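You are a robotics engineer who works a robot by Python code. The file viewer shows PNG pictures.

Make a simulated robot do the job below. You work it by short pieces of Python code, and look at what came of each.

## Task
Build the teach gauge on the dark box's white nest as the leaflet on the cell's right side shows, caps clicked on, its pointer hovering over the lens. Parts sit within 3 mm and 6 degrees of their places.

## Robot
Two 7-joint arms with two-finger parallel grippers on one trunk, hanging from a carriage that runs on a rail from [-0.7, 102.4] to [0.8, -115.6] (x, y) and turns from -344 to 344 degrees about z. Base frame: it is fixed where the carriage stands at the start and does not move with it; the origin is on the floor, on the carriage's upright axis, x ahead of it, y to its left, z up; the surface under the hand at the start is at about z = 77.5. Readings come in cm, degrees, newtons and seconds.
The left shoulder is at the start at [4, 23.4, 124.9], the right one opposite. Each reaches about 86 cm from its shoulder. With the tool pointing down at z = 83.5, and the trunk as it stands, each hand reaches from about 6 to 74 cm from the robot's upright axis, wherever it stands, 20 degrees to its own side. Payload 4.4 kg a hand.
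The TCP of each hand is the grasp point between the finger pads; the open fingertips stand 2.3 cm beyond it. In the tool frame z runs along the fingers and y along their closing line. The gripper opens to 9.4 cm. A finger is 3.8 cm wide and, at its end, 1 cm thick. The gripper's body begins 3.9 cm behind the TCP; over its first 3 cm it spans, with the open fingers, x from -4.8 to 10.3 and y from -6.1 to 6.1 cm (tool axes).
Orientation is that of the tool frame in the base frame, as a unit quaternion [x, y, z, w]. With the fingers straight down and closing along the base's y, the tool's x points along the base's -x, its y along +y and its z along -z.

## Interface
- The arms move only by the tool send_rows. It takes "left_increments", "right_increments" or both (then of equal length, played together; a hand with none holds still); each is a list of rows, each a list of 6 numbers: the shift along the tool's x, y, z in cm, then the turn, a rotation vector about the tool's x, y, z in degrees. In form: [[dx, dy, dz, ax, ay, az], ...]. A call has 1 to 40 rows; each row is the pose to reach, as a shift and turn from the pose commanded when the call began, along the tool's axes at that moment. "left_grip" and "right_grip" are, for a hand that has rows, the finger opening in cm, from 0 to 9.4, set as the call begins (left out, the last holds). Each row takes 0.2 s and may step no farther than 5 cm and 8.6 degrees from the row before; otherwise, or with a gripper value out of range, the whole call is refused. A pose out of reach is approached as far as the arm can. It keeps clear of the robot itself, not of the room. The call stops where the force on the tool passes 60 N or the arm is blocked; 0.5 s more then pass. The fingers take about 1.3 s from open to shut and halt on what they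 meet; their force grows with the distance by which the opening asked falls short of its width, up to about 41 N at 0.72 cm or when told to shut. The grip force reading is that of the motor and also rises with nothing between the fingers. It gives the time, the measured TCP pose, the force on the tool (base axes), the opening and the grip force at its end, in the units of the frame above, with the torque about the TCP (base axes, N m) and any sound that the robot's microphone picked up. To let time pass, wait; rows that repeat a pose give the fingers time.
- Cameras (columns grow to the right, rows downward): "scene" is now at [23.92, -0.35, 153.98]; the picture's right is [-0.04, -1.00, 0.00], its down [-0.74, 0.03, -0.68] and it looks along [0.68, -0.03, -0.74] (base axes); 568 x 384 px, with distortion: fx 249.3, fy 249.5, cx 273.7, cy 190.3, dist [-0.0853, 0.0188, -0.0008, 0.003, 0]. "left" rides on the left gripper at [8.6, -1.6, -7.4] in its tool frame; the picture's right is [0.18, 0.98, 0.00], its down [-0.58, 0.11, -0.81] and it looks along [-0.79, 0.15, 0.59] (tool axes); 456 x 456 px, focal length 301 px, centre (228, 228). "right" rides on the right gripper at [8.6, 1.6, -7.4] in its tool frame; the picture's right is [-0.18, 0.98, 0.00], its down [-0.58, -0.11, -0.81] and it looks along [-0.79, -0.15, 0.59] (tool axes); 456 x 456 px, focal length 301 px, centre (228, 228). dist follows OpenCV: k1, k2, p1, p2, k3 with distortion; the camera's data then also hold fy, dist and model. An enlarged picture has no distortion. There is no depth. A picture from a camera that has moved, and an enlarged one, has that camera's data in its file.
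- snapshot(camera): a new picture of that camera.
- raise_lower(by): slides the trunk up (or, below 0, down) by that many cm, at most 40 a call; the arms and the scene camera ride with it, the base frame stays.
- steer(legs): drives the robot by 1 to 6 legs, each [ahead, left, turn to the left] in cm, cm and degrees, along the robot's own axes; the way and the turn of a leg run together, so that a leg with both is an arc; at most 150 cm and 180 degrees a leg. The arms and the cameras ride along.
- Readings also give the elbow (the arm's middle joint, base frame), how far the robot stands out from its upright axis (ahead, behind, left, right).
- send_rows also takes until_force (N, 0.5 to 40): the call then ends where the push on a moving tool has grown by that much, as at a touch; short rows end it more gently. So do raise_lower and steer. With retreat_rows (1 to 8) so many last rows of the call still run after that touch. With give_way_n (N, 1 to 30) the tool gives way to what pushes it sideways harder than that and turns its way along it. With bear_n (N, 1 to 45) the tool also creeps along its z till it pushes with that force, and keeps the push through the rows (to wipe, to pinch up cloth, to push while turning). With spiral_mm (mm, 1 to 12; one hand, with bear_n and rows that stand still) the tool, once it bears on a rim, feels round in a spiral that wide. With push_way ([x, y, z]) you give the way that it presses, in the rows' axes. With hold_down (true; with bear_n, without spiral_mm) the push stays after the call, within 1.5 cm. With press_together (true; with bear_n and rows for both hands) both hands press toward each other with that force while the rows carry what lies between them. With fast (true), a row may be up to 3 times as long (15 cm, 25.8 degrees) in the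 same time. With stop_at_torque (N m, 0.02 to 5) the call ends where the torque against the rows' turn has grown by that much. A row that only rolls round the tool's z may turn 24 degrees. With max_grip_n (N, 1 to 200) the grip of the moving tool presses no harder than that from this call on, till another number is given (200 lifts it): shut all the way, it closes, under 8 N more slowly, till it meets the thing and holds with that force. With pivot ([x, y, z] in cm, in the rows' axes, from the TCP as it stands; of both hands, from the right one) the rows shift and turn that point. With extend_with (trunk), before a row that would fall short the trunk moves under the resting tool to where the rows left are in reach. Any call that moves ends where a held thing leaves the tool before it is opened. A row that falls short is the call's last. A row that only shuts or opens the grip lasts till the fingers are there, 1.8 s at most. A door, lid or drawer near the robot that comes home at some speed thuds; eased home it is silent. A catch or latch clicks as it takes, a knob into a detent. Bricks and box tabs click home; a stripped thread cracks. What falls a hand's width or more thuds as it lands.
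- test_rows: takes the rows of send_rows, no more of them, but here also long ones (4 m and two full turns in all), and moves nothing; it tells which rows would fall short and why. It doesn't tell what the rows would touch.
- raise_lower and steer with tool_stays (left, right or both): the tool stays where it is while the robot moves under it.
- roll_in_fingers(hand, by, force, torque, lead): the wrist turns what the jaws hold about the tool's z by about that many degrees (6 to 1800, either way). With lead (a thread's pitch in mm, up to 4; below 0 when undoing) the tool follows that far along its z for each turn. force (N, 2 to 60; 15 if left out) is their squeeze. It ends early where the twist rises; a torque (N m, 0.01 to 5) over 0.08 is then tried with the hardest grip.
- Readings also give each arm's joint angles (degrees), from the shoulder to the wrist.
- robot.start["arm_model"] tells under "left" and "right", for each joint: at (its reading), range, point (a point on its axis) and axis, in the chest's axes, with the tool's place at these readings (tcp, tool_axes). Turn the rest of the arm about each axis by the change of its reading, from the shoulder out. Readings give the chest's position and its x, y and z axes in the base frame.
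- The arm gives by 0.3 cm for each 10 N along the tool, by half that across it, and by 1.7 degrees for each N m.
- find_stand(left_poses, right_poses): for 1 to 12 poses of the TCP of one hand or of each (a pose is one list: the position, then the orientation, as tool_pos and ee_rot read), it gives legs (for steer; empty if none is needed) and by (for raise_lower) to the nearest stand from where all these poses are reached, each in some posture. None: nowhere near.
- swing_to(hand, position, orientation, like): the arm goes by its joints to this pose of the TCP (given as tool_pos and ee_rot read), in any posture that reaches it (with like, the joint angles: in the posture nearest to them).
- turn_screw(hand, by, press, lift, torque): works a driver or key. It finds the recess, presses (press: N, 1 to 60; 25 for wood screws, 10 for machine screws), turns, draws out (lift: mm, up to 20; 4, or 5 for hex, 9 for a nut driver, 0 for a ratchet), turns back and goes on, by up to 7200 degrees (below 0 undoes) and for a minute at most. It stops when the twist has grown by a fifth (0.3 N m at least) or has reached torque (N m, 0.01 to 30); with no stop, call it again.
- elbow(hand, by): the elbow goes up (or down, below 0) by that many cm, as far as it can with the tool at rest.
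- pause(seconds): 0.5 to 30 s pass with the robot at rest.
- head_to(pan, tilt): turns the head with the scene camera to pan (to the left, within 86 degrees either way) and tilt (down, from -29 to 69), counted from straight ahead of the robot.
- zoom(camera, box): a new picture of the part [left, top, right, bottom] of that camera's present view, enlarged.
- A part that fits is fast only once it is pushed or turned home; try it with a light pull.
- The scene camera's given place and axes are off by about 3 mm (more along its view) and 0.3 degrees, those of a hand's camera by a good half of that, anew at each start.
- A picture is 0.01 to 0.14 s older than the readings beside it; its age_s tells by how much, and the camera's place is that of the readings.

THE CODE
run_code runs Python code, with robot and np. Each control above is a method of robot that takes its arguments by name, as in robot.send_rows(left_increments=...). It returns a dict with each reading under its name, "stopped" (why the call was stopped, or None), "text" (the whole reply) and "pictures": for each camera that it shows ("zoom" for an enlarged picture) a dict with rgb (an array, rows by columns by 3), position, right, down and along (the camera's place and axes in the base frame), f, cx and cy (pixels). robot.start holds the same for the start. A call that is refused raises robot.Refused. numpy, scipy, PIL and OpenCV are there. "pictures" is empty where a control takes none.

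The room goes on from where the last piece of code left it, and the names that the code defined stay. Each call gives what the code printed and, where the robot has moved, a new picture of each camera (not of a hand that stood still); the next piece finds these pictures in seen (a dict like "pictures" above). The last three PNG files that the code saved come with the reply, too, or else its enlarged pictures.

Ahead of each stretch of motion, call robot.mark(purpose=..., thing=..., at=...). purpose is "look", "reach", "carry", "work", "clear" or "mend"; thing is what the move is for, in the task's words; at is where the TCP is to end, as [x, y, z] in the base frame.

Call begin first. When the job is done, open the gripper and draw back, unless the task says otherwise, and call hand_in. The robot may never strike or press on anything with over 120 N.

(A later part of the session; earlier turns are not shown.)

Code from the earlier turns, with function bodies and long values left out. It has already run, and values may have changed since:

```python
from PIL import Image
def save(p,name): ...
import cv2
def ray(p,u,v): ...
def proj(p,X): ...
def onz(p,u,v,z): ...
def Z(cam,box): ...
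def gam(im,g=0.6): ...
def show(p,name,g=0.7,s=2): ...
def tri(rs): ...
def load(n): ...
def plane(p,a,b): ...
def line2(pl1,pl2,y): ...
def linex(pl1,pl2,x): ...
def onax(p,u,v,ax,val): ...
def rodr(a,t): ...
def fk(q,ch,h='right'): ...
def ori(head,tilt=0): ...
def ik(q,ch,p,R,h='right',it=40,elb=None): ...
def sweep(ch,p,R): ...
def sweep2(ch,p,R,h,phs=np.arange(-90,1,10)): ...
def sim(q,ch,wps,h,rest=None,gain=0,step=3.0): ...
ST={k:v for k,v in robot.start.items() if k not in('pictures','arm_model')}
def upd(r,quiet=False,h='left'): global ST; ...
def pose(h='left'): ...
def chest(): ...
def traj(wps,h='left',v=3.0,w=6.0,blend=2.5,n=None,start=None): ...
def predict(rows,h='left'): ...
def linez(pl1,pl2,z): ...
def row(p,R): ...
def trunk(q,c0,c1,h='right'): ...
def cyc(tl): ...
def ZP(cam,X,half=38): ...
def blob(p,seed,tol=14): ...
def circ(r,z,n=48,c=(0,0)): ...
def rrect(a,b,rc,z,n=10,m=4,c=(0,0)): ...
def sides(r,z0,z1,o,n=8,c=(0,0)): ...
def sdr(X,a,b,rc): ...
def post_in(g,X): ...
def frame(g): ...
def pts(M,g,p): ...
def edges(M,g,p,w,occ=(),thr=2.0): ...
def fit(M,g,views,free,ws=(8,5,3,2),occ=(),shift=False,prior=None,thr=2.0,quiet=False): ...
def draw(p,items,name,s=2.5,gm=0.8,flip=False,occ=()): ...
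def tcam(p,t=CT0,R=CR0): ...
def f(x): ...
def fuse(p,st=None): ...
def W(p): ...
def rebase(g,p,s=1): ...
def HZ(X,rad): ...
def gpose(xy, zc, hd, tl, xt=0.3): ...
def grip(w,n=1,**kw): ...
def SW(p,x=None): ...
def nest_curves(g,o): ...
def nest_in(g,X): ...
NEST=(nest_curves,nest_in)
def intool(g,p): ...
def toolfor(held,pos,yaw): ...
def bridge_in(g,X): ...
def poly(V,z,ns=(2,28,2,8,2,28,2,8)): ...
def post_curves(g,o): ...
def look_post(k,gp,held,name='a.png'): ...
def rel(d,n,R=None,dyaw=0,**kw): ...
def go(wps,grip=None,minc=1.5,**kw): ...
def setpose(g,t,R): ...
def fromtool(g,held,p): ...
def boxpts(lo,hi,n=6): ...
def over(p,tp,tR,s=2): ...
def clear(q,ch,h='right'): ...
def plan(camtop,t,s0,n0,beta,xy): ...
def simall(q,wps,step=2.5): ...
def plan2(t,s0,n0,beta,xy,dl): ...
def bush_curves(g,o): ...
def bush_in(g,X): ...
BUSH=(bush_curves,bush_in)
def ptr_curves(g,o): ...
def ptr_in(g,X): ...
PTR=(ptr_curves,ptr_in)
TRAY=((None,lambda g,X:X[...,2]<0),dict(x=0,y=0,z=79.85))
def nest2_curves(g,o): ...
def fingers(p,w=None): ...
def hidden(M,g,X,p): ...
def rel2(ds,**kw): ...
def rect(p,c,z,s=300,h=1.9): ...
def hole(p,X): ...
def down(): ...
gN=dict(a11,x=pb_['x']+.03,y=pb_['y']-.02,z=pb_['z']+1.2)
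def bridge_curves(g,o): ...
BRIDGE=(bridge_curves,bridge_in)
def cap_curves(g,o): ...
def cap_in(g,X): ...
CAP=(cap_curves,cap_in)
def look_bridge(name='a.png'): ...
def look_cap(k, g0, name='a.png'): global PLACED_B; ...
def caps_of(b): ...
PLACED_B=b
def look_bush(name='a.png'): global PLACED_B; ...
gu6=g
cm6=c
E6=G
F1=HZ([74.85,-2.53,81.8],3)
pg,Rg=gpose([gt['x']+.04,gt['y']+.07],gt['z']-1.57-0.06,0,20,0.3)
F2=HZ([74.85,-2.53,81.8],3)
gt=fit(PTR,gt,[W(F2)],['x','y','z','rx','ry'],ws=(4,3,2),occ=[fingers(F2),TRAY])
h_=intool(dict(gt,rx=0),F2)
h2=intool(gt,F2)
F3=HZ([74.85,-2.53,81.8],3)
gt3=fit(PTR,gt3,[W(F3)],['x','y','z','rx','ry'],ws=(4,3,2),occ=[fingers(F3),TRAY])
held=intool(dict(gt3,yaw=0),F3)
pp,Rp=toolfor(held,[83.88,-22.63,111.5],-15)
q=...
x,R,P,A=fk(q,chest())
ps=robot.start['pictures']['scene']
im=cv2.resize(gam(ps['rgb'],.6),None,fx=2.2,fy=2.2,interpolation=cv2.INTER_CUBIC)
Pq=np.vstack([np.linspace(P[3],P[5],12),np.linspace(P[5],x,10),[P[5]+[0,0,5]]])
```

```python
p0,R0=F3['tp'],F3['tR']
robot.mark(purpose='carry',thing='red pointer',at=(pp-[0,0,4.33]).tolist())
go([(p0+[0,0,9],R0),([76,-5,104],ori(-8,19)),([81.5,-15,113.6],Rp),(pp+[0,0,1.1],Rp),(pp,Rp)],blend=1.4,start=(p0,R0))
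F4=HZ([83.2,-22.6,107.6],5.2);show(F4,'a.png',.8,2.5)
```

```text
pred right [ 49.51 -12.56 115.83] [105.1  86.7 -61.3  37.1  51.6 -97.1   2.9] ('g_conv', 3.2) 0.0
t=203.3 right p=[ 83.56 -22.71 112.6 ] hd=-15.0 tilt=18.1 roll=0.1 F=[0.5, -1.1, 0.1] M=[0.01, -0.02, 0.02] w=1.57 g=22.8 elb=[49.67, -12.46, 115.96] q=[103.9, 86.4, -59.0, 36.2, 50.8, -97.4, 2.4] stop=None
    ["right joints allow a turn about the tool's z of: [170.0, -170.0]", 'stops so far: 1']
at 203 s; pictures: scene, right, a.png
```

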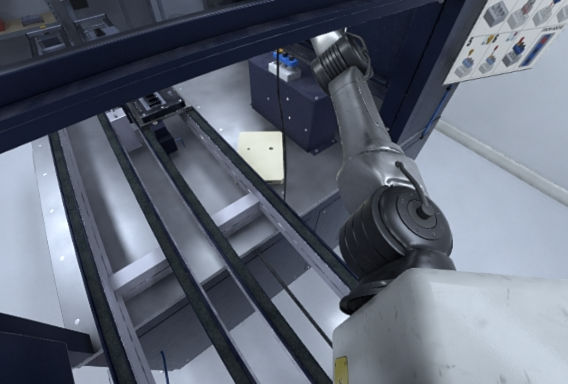

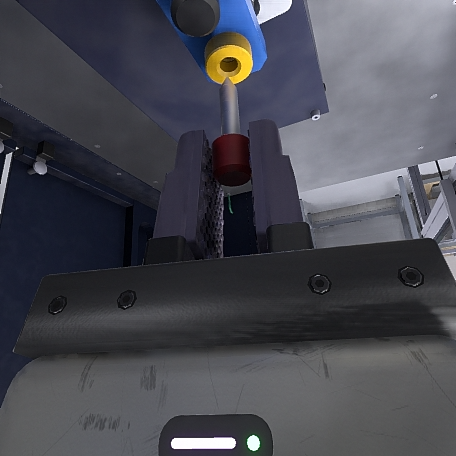

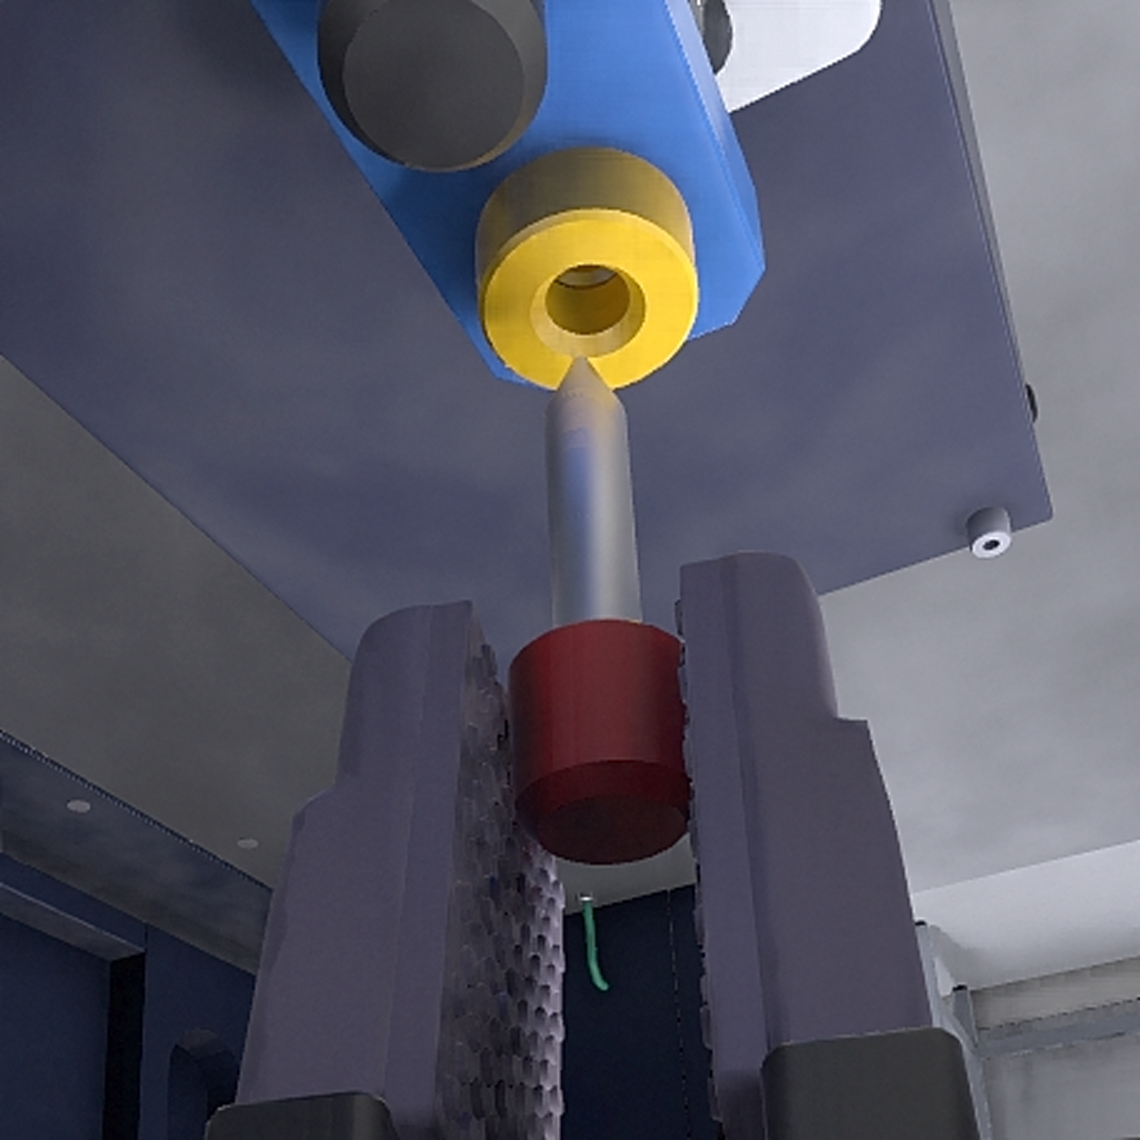

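```python
fg=fingers(F4)
gt4=fit(PTR,fromtool(dict(gt3,hs=2.9),held,F4),[W(F4)],['x','y','z','rx','ry'],ws=(5,3,2),occ=[fg],thr=1.2)
gu7=fit(BUSH,gu6,[W(F4)],['x','y'],ws=(20,14,9,5),occ=[fg,(BRIDGE,dict(PLACED_B,z=PLACED_B['z']-.15)),(PTR,dict(gt4,hs=3.7))],thr=1.2)
gu7=fit(BUSH,gu7,[W(F4)],['x','y','z','rx','ry'],ws=(4,3,2),occ=[fg,(BRIDGE,dict(PLACED_B,z=PLACED_B['z']-.15)),(PTR,dict(gt4,hs=3.7))],thr=1.2)
t,R=frame(gt4);L=np.arange(4.5,6,.01);u=proj(W(F4),t-np.outer(L,R[:,2]));e=np.linalg.norm(u-np.array([581,360])/2.5,axis=1);Lt=L[e.argmin()];print('len',Lt,e.min())
print('tip-bush',(t-Lt*R[:,2]-frame(gu7)[0]).round(3).tolist(),'headbottom-bush',(t-1.567*R[:,2]-frame(gu7)[0]).round(3).tolist())
draw(W(F4),[(PTR,gt4),(BUSH,gu7)],'a.png',occ=[fg,(BRIDGE,dict(PLACED_B,z=PLACED_B['z']-.15))])
# gauge against the nest, from the picture taken after the bush was let go
print(gN)
b6=fit(BRIDGE,dict(PLACED_B,x=cm6['x']-.04,y=cm6['y']+.03,z=cm6['z']-1.24,yaw=-1.5),[W(E6)],['x','y','yaw'],ws=(8,5,3,2),occ=[fingers(E6,3.0),(BUSH,gu6)]+caps_of(PLACED_B),thr=1.2,prior=dict(x=.03))
n6=fit(NEST,dict(gN,x=80.7,y=-22.45,z=gN['z']),[W(E6)],['x','y','yaw'],ws=(12,8,5,3,2),occ=[fingers(E6,3.0),(BRIDGE,b6)]+caps_of(b6),thr=1.2)
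draw(W(E6),[(NEST,n6),(BRIDGE,b6)],'b.png',occ=[fingers(E6,3.0)]+caps_of(b6))
```

```text
{'x': 83.888, 'y': -22.809, 'z': 111.33, 'rx': 0.534, 'ry': -0.125} rms 0.25 n 103 
{'x': 83.856, 'y': -22.623} rms 0.82 n 151 
{'x': 83.888, 'y': -22.638, 'z': 105.569, 'rx': 0.086, 'ry': -0.026} rms 0.33 n 150 
len 5.219999999999985 0.12571823070060376
tip-bush [0.011, -0.122, 0.541] headbottom-bush [0.003, -0.156, 4.194]
{'x': 80.96523035166523, 'y': -22.427751654941133, 'z': 101.40529424984919, 'yaw': 0.31630653221208854, 'L': 5.168336528955983, 'B': 3.030790596415391, 'ro': 0.5844581183689868, 'co': 0.03, 'pa': 1.4444381907102866, 'pr': 0.6191756499252289, 'pitch': 3.25, 'pb': 1.42, 'pd': 1.2, 'rx': 0, 'ry': 0, 'R2': 0.62, 'L2': 5.22, 'B2': 3.0500997740154254, 'yl': 3.0494998583471915, 'yr': 2.972609956771762, 'out': 1, 'ks': (-1, 0)}
{'x': 80.622, 'y': -22.474, 'yaw': -1.742} rms 0.37 n 45 
{'x': 80.59, 'y': -22.412, 'yaw': -0.355} rms 0.52 n 25
at 203 s; pictures: a.png, b.png
```

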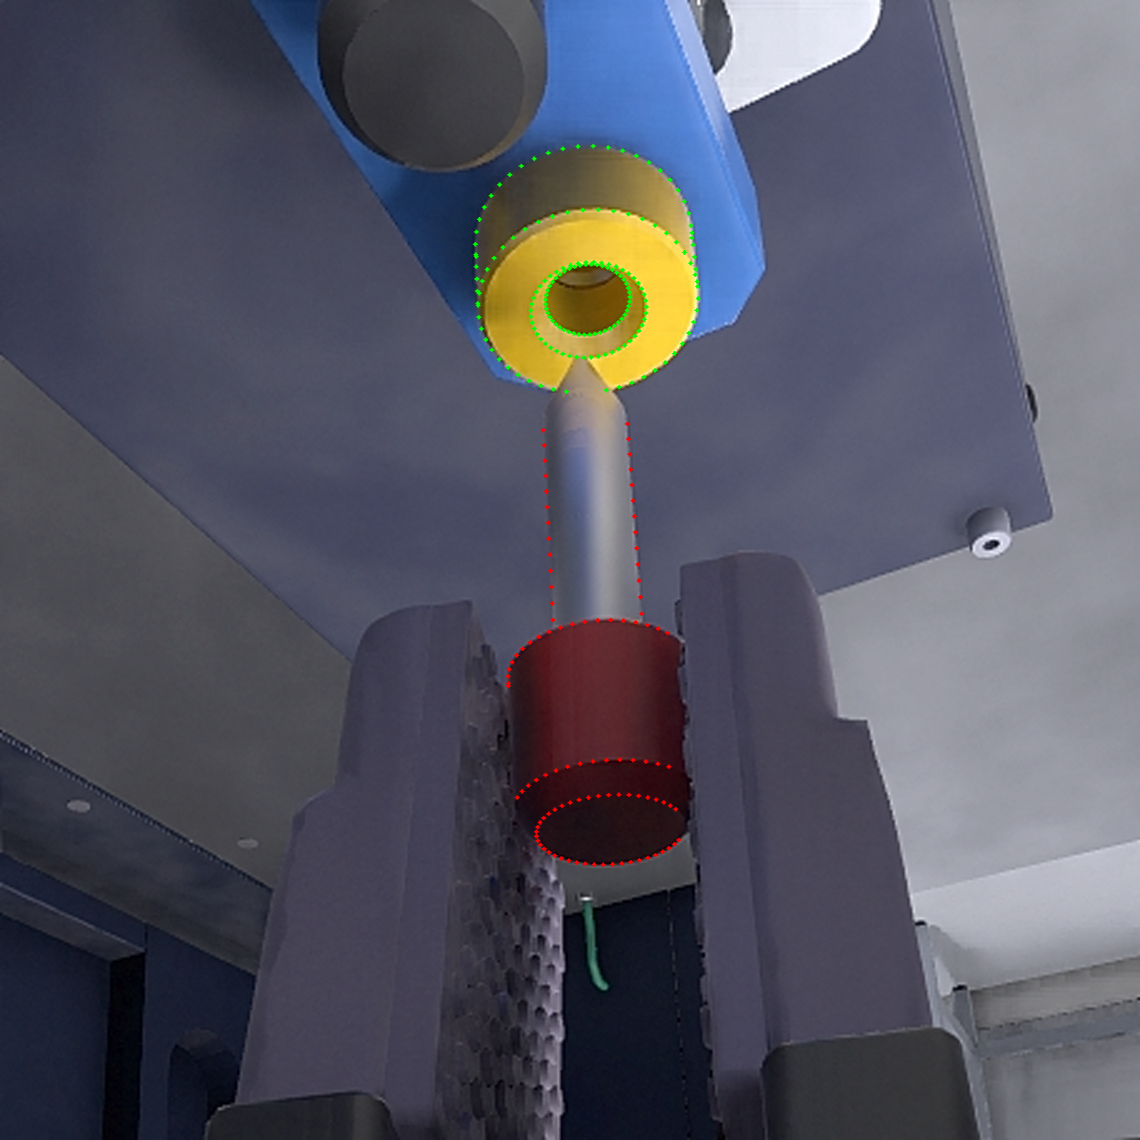

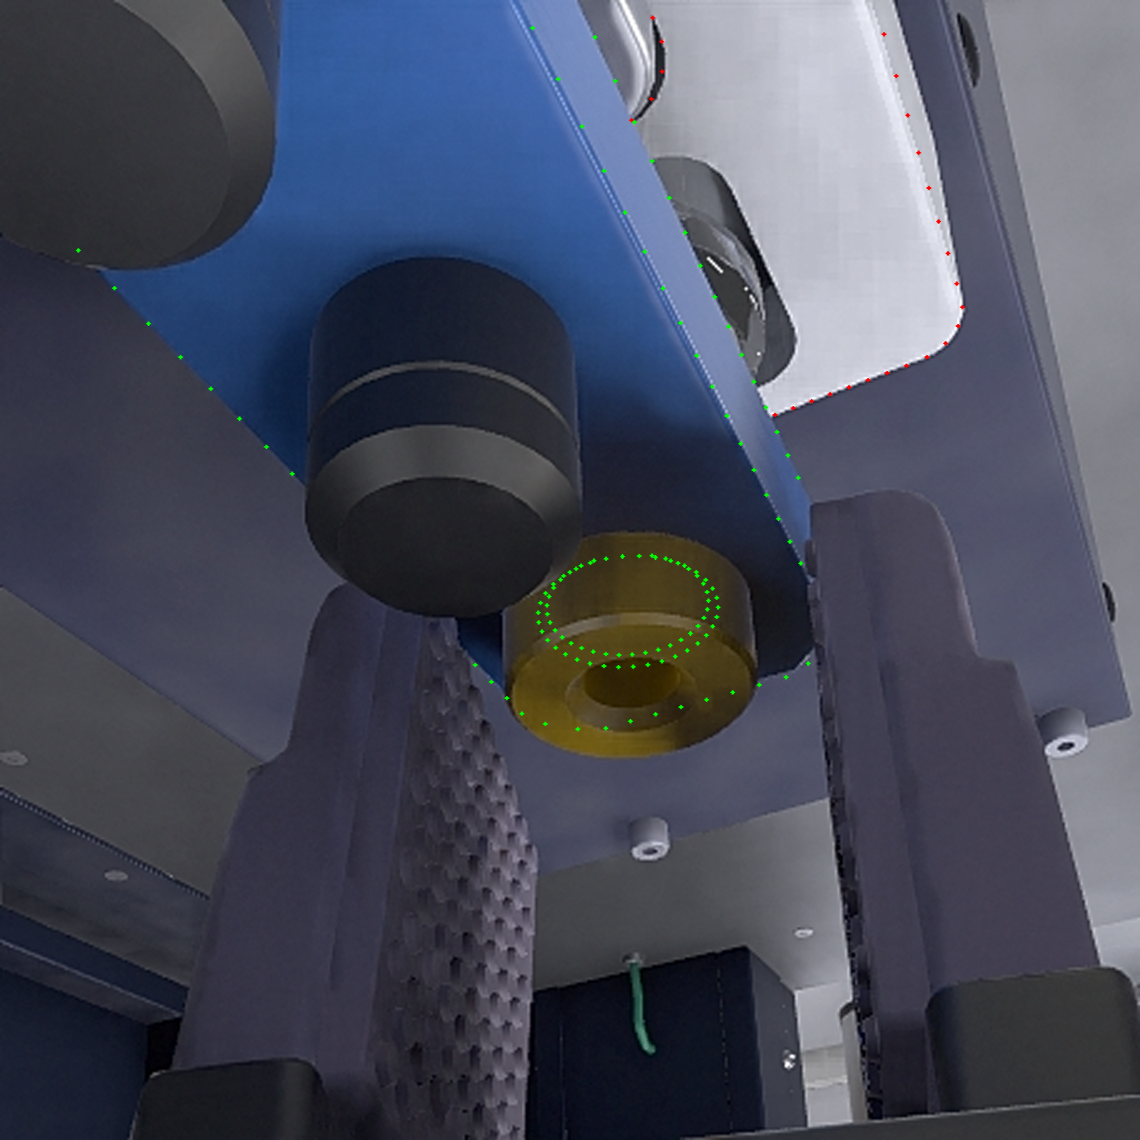

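```python
n=16;zs=np.linspace(0,-4.27,n+1)[1:]
ys=np.interp(-zs,[0,.55,2.2,4.0],[0,.125,.14,.25])
held=intool(gt4,F4)
r=rel2([[-.005,y,z] for y,z in zip(ys,zs)],until_force=3)
def look_ptr(g0,w=None,name='a.png'):
    G=HZ([82.6,-22.5,105.2],5.0);fg=fingers(G);lowB=(BRIDGE,dict(PLACED_B,z=PLACED_B['z']-.2))
    c=fit(CAP,cm6,[W(G)],['x','y'],ws=(16,10,6,3),occ=[fg],thr=1.2,quiet=True);c=fit(CAP,c,[W(G)],['x','y','z'],ws=(3,2),occ=[fg],thr=1.2)
    g=fit(PTR,fromtool(g0,held,G),[W(G)],['x','y','z','rx','ry'],ws=(6,4,3,2),occ=[fg,lowB,(BUSH,dict(gu7,z=c['z']+.75)),(CAP,c)],thr=1.2)
    u=fit(BUSH,dict(gu7,x=g['x'],y=g['y'],z=c['z']+.82),[W(G)],['x','y','z'],ws=(5,3,2),occ=[fg,lowB,(PTR,g),(CAP,c)],thr=1.2,prior=dict(x=.02,y=.02))
    b=fit(BRIDGE,dict(PLACED_B,x=c['x']-.04,y=c['y']+.03,z=c['z']-1.24,yaw=np.degrees((u['y']-c['y']-.03)/3.25)),[W(G)],['x','y','yaw'],ws=(6,4,3,2),occ=[fg,(BUSH,u),(PTR,g)]+caps_of(PLACED_B),thr=1.2,prior=dict(x=.03))
    nn=fit(NEST,dict(n6,x=c['x']-.07,y=c['y']+.05,z=c['z']-3.39),[W(G)],['x','y','yaw'],ws=(8,5,3,2),occ=[fg,(BRIDGE,b)]+caps_of(b),thr=1.2)
    t,R=frame(nn);f=lambda q:((frame(q)[0]-t)@R).round(2).tolist()
    print('in nest frame: cap',f(c),'bridge',f(b),round(b['yaw']-nn['yaw'],1),'bush',f(u),'pointer',f(g),'gap head-bush',round(g['z']-g['h']-u['z'],3))
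    draw(W(G),[(PTR,g),(BUSH,u),(BRIDGE,b),(NEST,nn),(CAP,c)],name,occ=[fg,caps_of(b)[1]]);return G,g,u,b,nn
F5,gt5,gu8,b8,n8=look_ptr(gt4)
```

```text
t=206.8 right p=[ 83.49 -22.46 108.44] hd=-15.0 tilt=18.2 roll=0.1 F=[-0.3, 0.4, -0.3] M=[0.03, 0.02, 0.01] w=1.57 g=22.2 elb=[47.82, -14.56, 114.47] q=[94.4, 91.5, -65.4, 42.0, 65.1, -90.8, 7.8] stop=None
    ["right joints allow a turn about the tool's z of: [160.0, -180.0]", 'stops so far: 1']
{'x': 80.692, 'y': -22.506, 'z': 104.844} rms 0.36 n 132 
{'x': 83.905, 'y': -22.61, 'z': 107.212, 'rx': 0.088, 'ry': -0.052} rms 0.30 n 76 
{'x': 83.907, 'y': -22.602, 'z': 105.591} rms 0.42 n 25 
{'x': 80.652, 'y': -22.479, 'yaw': -1.151} rms 0.31 n 42 
{'x': 80.538, 'y': -22.227, 'yaw': -2.65} rms 0.62 n 22 
in nest frame: cap [0.17, -0.27, 3.39] bridge [0.13, -0.25, 2.15] 1.5 bush [3.38, -0.22, 4.14] pointer [3.38, -0.23, 5.76] gap head-bush 0.055
at 207 s; pictures: scene, right, a.png
```

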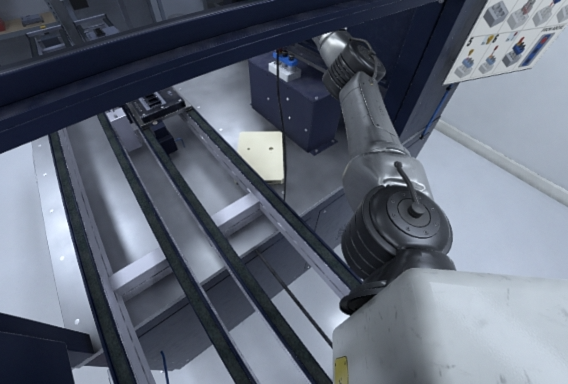

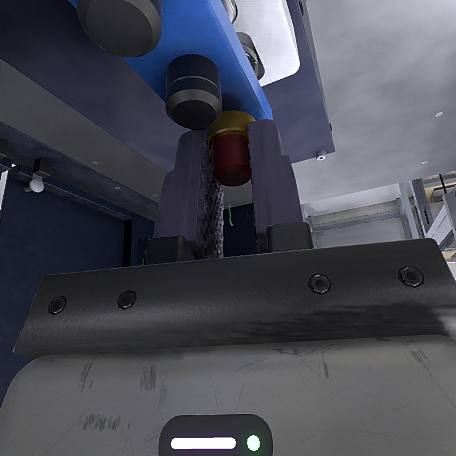

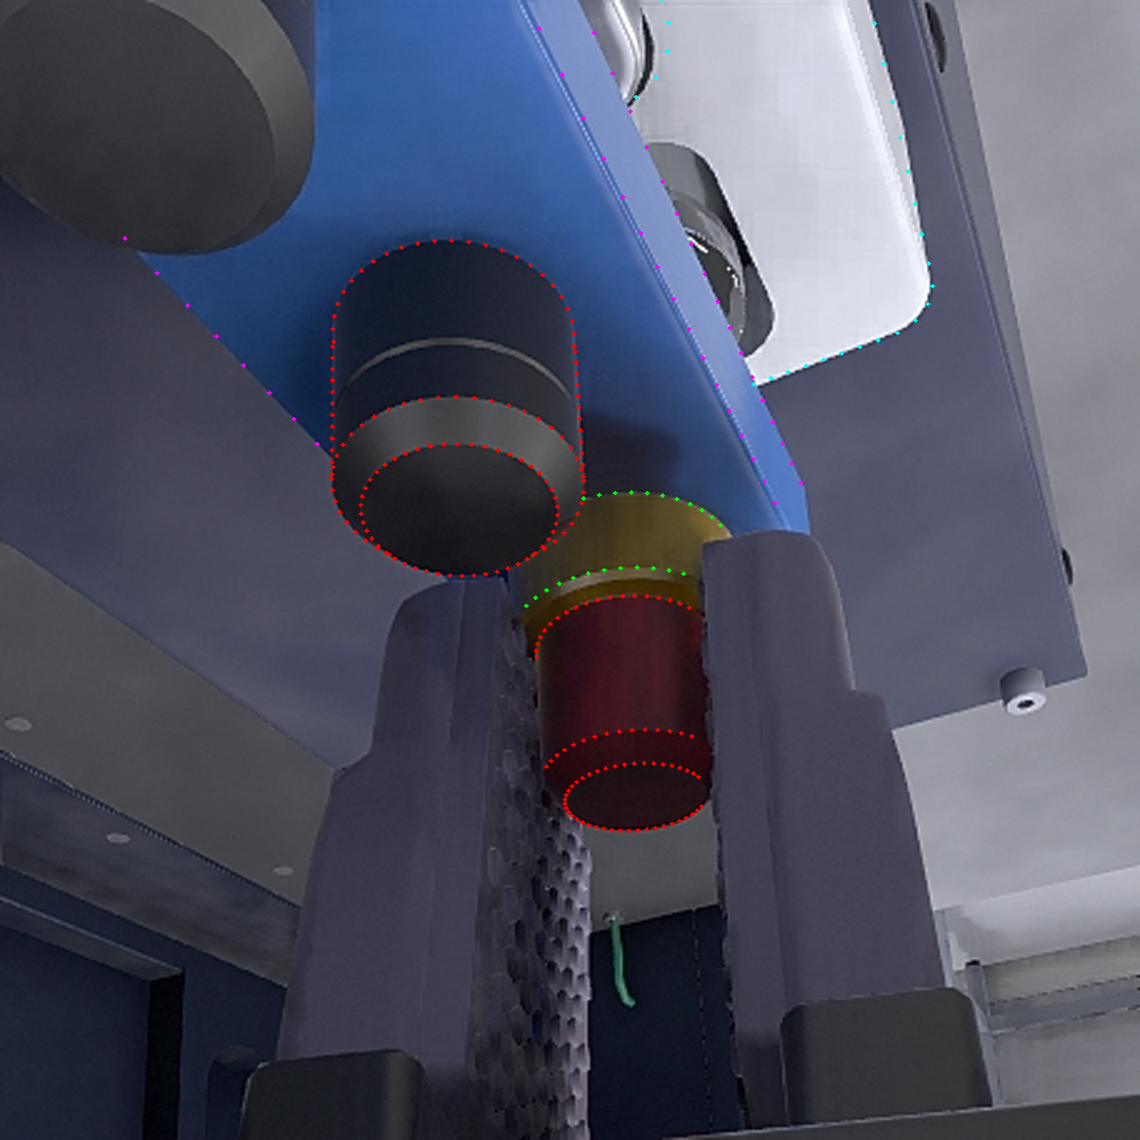

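```python
G=HZ([83.3,-20.6,101.4],4.0);fg=fingers(G)
oc=[fg,(BRIDGE,b8)]+caps_of(b8)
nn=fit(NEST,dict(n6,x=80.62,y=-22.45,z=104.844-3.39),[W(G)],['x','y'],ws=(10,7,5,3,2),occ=oc,thr=1.2)
nn=fit(NEST,nn,[W(G)],['x','y','yaw'],ws=(2,2),occ=oc,thr=1.2)
t,R=frame(nn);f=lambda q:((frame(q)[0]-t)@R).round(2).tolist()
print('bridge',f(b8),b8['yaw']-nn['yaw'],'bush',f(gu8),'ptr',f(gt5))
draw(W(G),[(NEST,nn),(BRIDGE,b8)],'a.png',occ=oc)
S2=ZP('scene',[80.9,-22.4,103],32);show(S2,'c.png',0.8,2)
```

```text
{'x': 80.611, 'y': -22.445} rms 0.50 n 23 
{'x': 80.611, 'y': -22.443, 'yaw': -0.385} rms 0.50 n 23 
bridge [0.04, -0.04, 2.15] -0.7669710703637325 bush [3.3, -0.14, 4.14] ptr [3.29, -0.15, 5.76]
at 207 s; pictures: a.png, c.png
```

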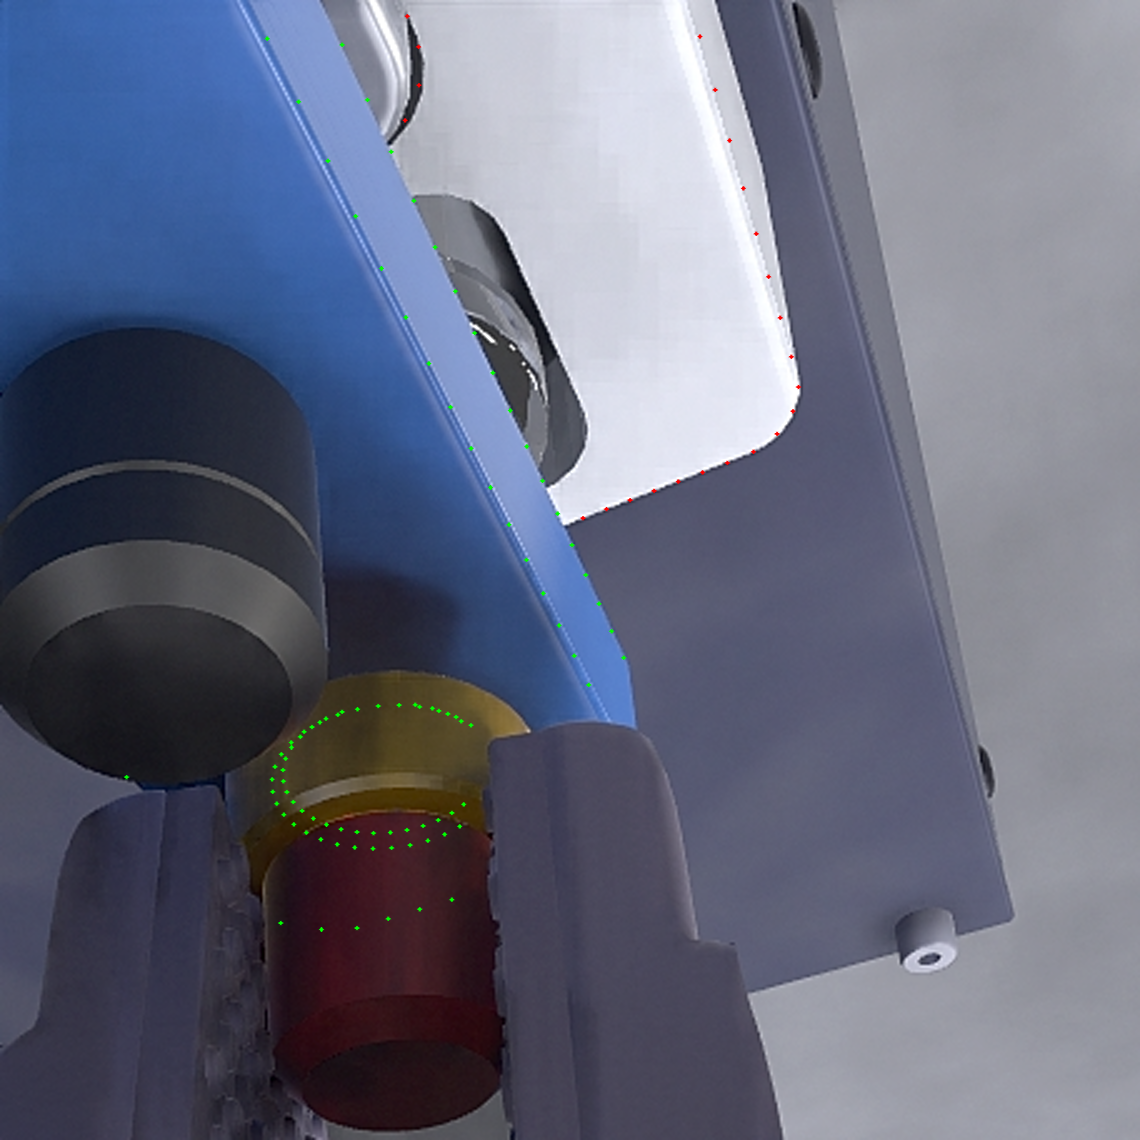

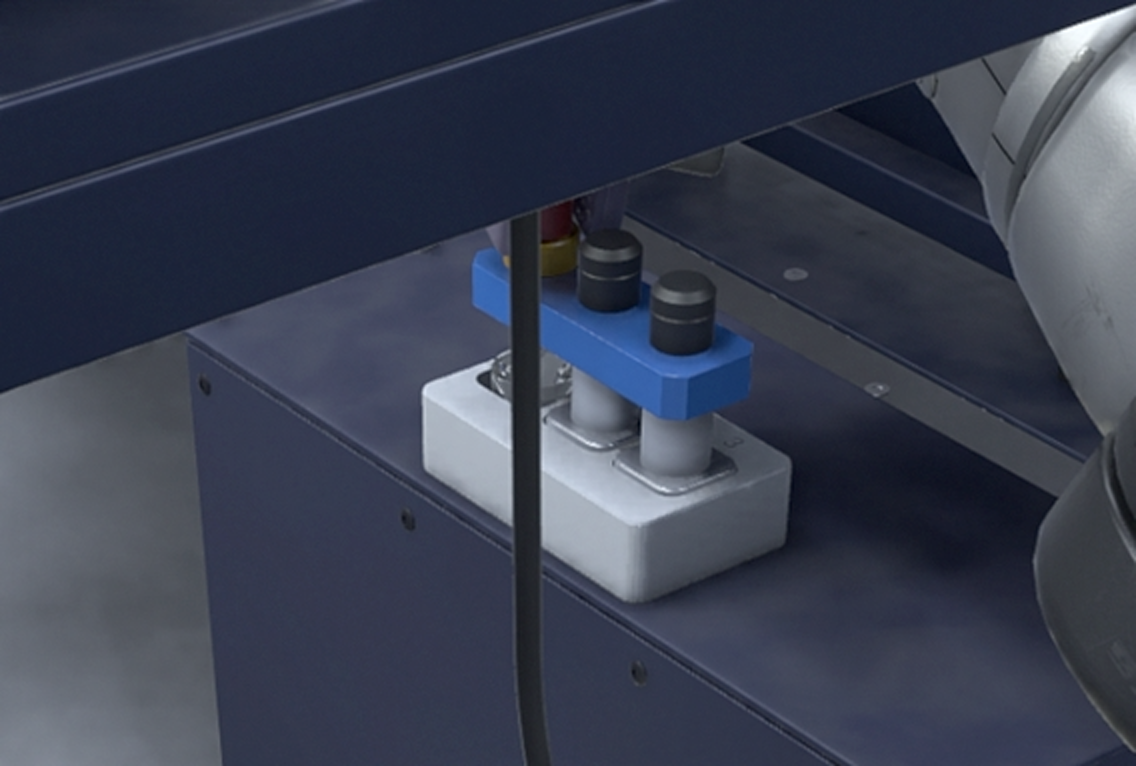

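```python
r=rel2([[-.01,.04,-.03],[-.02,.08,-.07]],until_force=3)
p0,R0=pose('right')
robot.mark(purpose='clear',thing='red pointer',at=[70,-6,104])
grip(3.2)
G=HZ([82.6,-22.0,104.6],5.4);fg=fingers(G);lowB=(BRIDGE,dict(b8,z=b8['z']-.25))
c=fit(CAP,cm6,[W(G)],['x','y'],ws=(16,10,6,3),occ=[fg],thr=1.2,quiet=True);c=fit(CAP,c,[W(G)],['x','y','z'],ws=(3,2),occ=[fg],thr=1.2)
d=frame(c)[0]-[80.692,-22.506,104.844];sh=lambda g,e=(0,0,0):dict(g,**dict(zip('xyz',frame(g)[0]+d+e)))
g=fit(PTR,sh(gt5,(0,.05,-.05)),[W(G)],['x','y','z'],ws=(6,4,3,2),occ=[fg,lowB,(BUSH,sh(gu8,(0,0,-.05))),(CAP,c)],thr=1.2)
g=fit(PTR,g,[W(G)],['x','y','z','rx','ry'],ws=(3,2),occ=[fg,lowB,(BUSH,sh(gu8,(0,0,-.05))),(CAP,c)],thr=1.2)
u=fit(BUSH,sh(gu8,(0,.05,0)),[W(G)],['x','y','z'],ws=(5,3,2),occ=[fg,lowB,(PTR,g),(CAP,c)],thr=1.2)
b=fit(BRIDGE,dict(sh(b8),yaw=-.5),[W(G)],['x','y','yaw'],ws=(6,4,3,2),occ=[fg,(BUSH,u),(PTR,g)]+caps_of(sh(b8)),thr=1.2,prior=dict(x=.03))
n9=fit(NEST,sh(nn,(0,-.02,0)),[W(G)],['x','y'],ws=(5,3,2),occ=[fg,(BRIDGE,b)]+caps_of(b),thr=1.2)
t,R=frame(n9);f=lambda q:((frame(q)[0]-t)@R).round(2).tolist()
print('cap',f(c),'bridge',f(b),round(b['yaw']-n9['yaw'],1),'bush',f(u),'pointer',f(g),'gap',round(g['z']-g['h']-u['z'],3))
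draw(W(G),[(PTR,g),(BUSH,u),(BRIDGE,b),(NEST,n9),(CAP,c)],'a.png',occ=[fg,caps_of(b)[1]]);FIN=dict(c=c,g=g,u=u,b=b,n=n9)
```

```text
t=207.4 right p=[ 83.41 -22.36 108.33] hd=-15.0 tilt=18.2 roll=0.1 F=[0.2, -1.1, 2.7] M=[-0.03, 0.03, 0.0] w=1.57 g=22.0 elb=[48.05, -14.59, 114.69] q=[94.2, 91.7, -65.7, 42.5, 65.4, -90.8, 8.2] stop=None
    ["right joints allow a turn about the tool's z of: [160.0, -180.0]", 'stops so far: 1']
t=208.2 right p=[ 83.53 -22.48 108.24] hd=-15.0 tilt=18.2 roll=0.1 F=[0.0, 0.4, -0.1] M=[0.0, 0.05, -0.03] w=3.15 g=0.0 elb=[47.64, -14.49, 114.55] q=[94.1, 91.7, -65.8, 42.5, 65.6, -90.6, 8.2] stop=None
    ['left_mean force: [-0.15, -0.09, 0.06]', 'right_mean force: [0.24, 0.03, 1.19]', "right joints allow a turn about the tool's z of: [160.0, -180.0]", 'stops so far: 1']
{'x': 80.678, 'y': -22.555, 'z': 104.691} rms 0.36 n 133 
{'x': 83.853, 'y': -22.56, 'z': 107.106} rms 0.33 n 121 
{'x': 83.851, 'y': -22.559, 'z': 107.107, 'rx': 0.232, 'ry': 0.214} rms 0.33 n 122 
{'x': 83.876, 'y': -22.569, 'z': 105.485} rms 0.37 n 59 
{'x': 80.636, 'y': -22.518, 'yaw': -0.643} rms 0.36 n 49 
{'x': 80.611, 'y': -22.49} rms 0.49 n 24 
cap [0.07, -0.07, 3.39] bridge [0.02, -0.03, 2.15] -0.3 bush [3.27, -0.06, 4.18] pointer [3.24, -0.05, 5.81] gap 0.056
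at 208 s; pictures: scene, right, a.png
```

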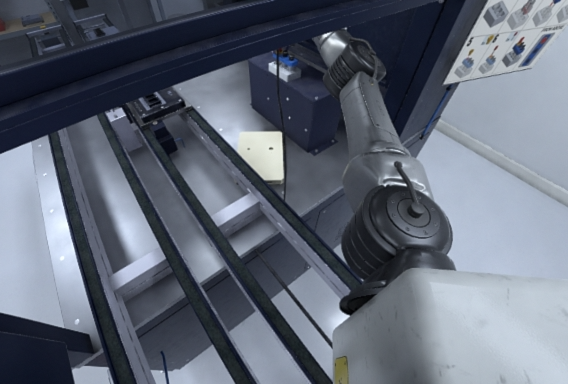

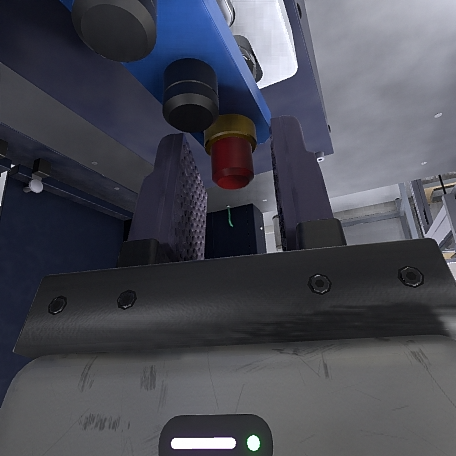

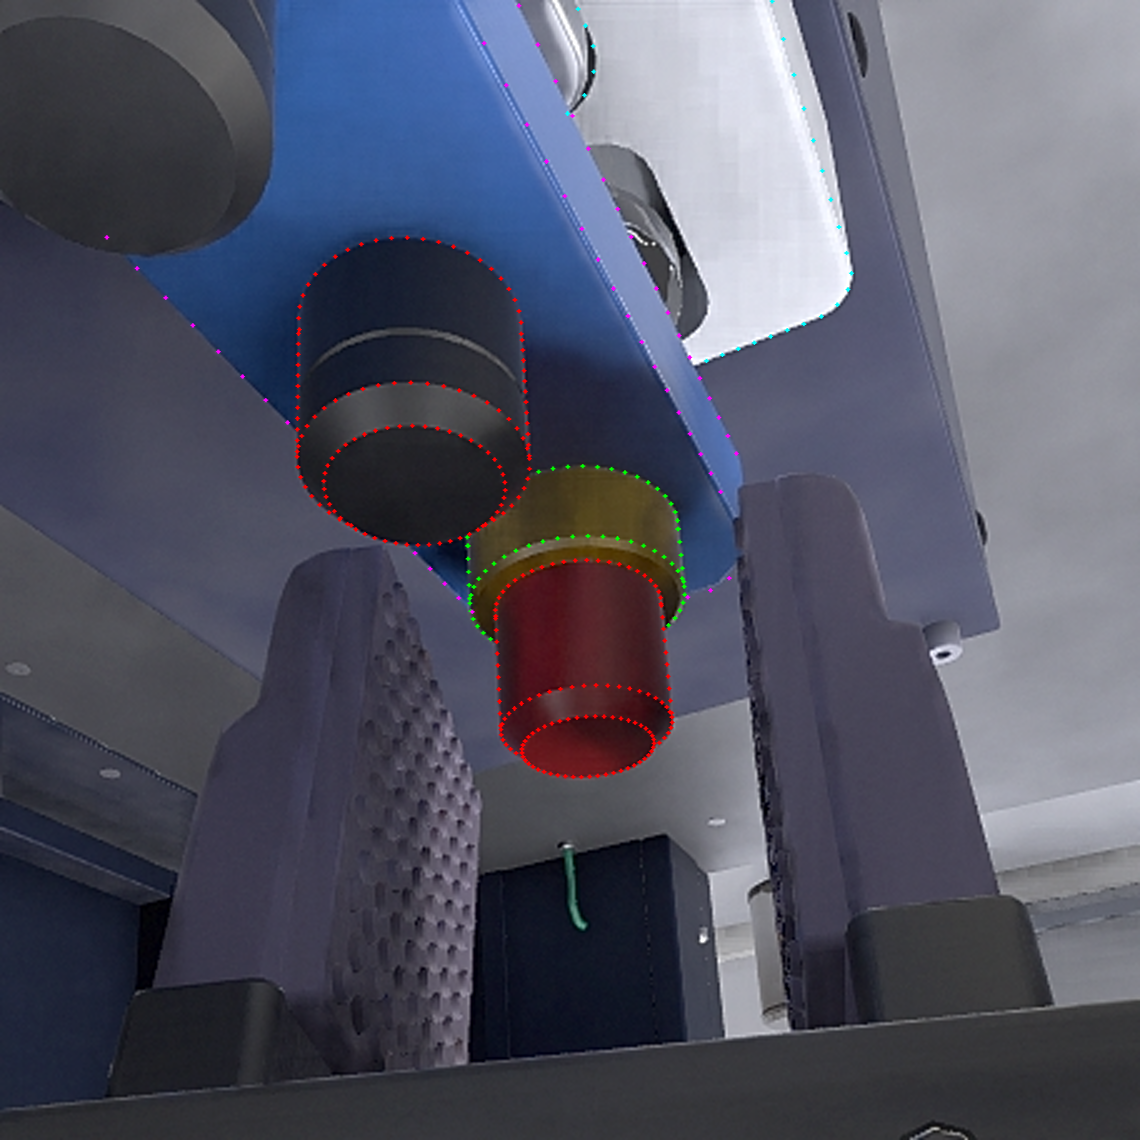

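```python
p0,R0=pose('right');pe,Re=np.array([73.5,-7,108.5]),ori(-48,35)
robot.mark(purpose='clear',thing='teach gauge',at=pe.tolist())
go([(p0+[-0.4,0.1,4.8],R0),([79,-15,112],ori(-28,25)),(pe,Re)],grip=7,blend=1.3)
H1=HZ([81,-22.5,103.5],7.0);Image.fromarray(cv2.resize(gam(H1['rgb'],.8),None,fx=2.5,fy=2.5,interpolation=cv2.INTER_CUBIC)[::-1,::-1]).save('a.png')
H2=HZ([83.9,-22.5,102.5],3.0);Image.fromarray(cv2.resize(gam(H2['rgb'],.9),None,fx=2.5,fy=2.5,interpolation=cv2.INTER_CUBIC)[::-1,::-1]).save('b.png')
S2=ZP('scene',[80.9,-22.4,103],32);show(S2,'c.png',0.8,2)
```

```text
pred right [ 42.44 -19.85 113.92] [  89.6  103.5  -75.6  100.9   56.9 -102.4   83.8] ('bar', 3.8) 0.0
t=211.0 right p=[ 73.51  -6.9  108.45] hd=-48.1 tilt=35.3 roll=-0.2 F=[0.2, 0.6, -0.3] M=[-0.01, -0.04, -0.01] w=6.99 g=0.1 elb=[42.67, -20.12, 113.18] q=[94.4, 103.3, -79.2, 101.2, 55.6, -103.8, 83.2] stop=None
    ["right joints allow a turn about the tool's z of: [90.0, -260.0]", 'stops so far: 1']
at 211 s; pictures: scene, right, a.png, b.png, c.png
```

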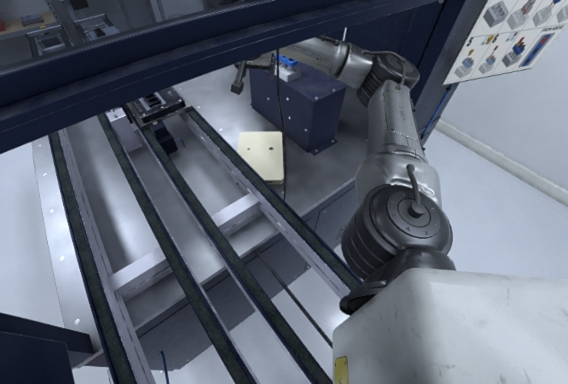

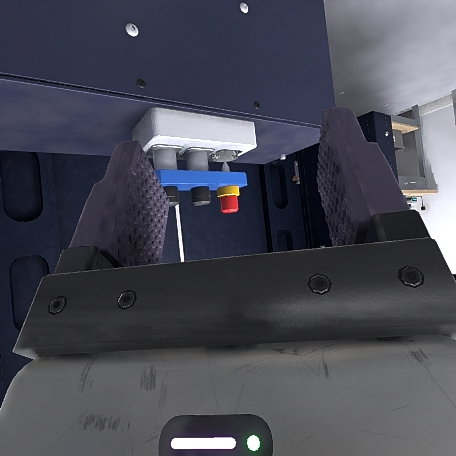

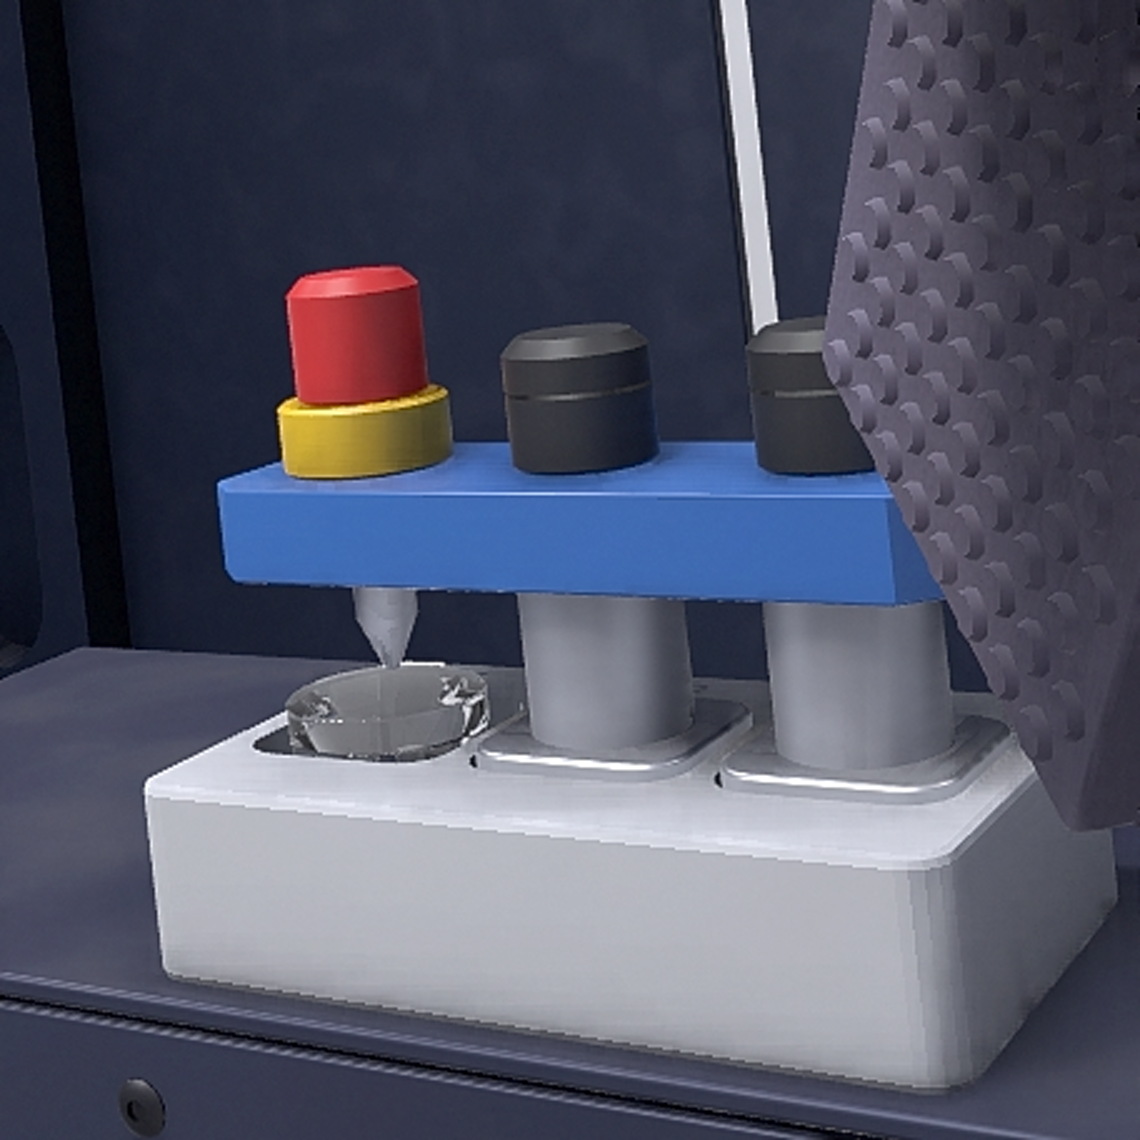

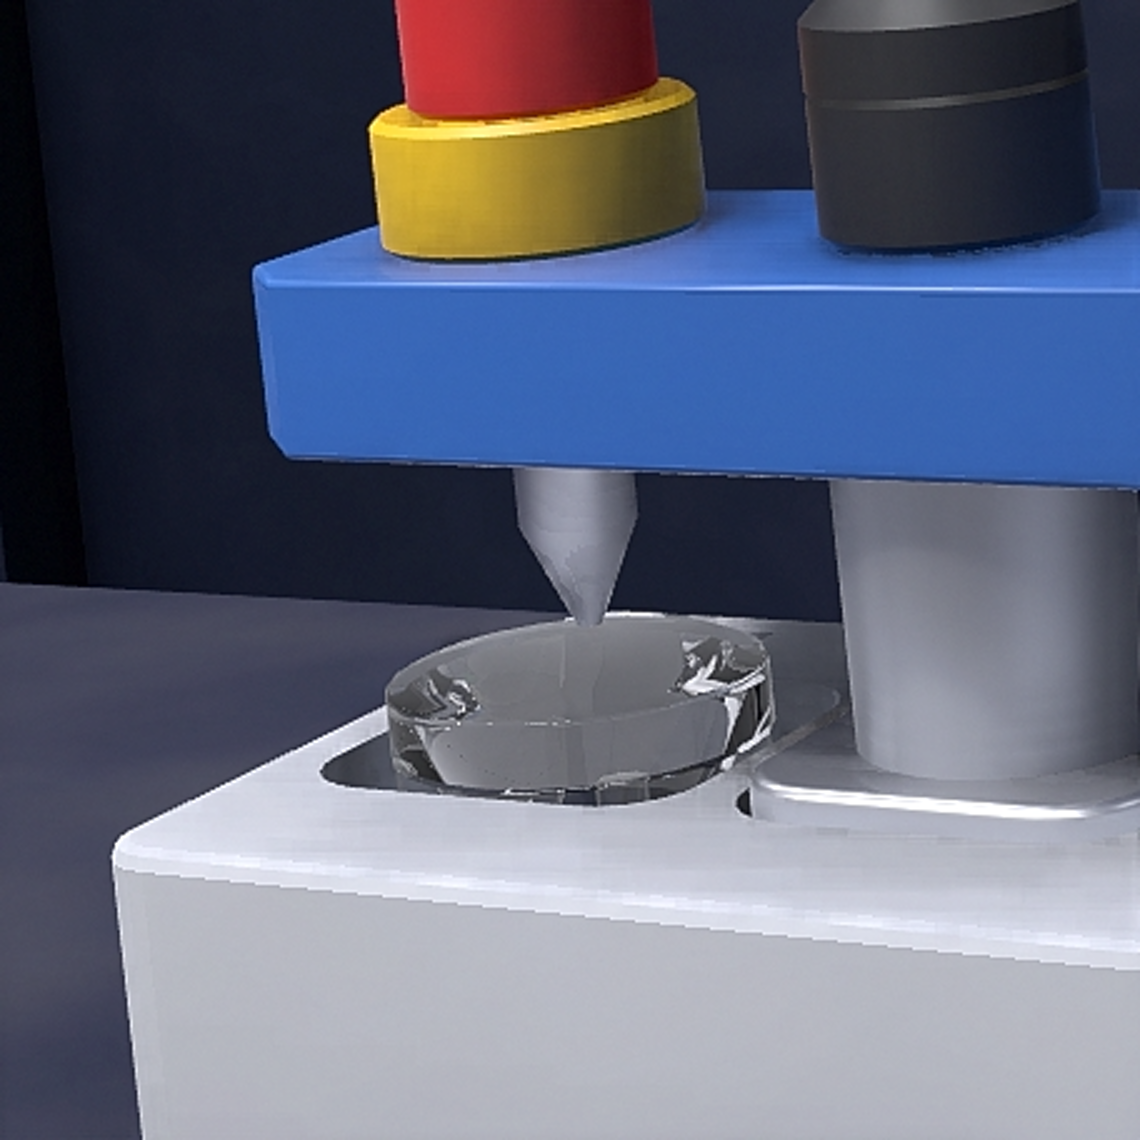

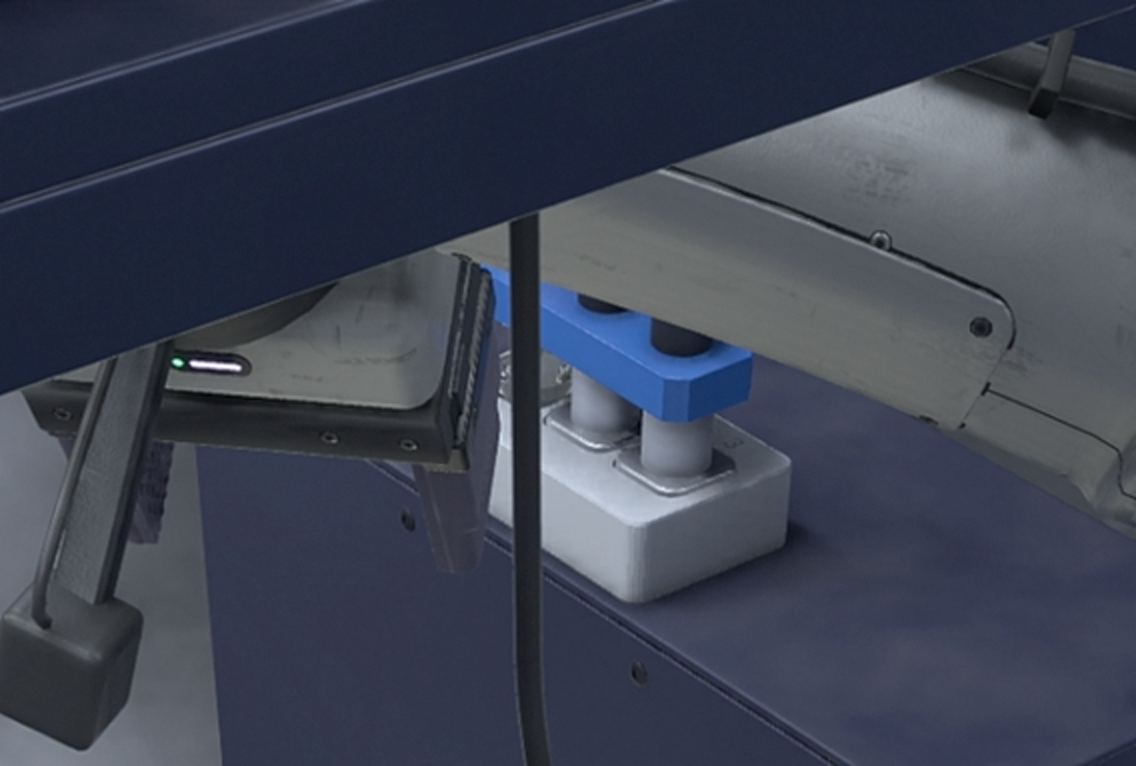

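Request:
hand_in()

```text
Handed in.
```

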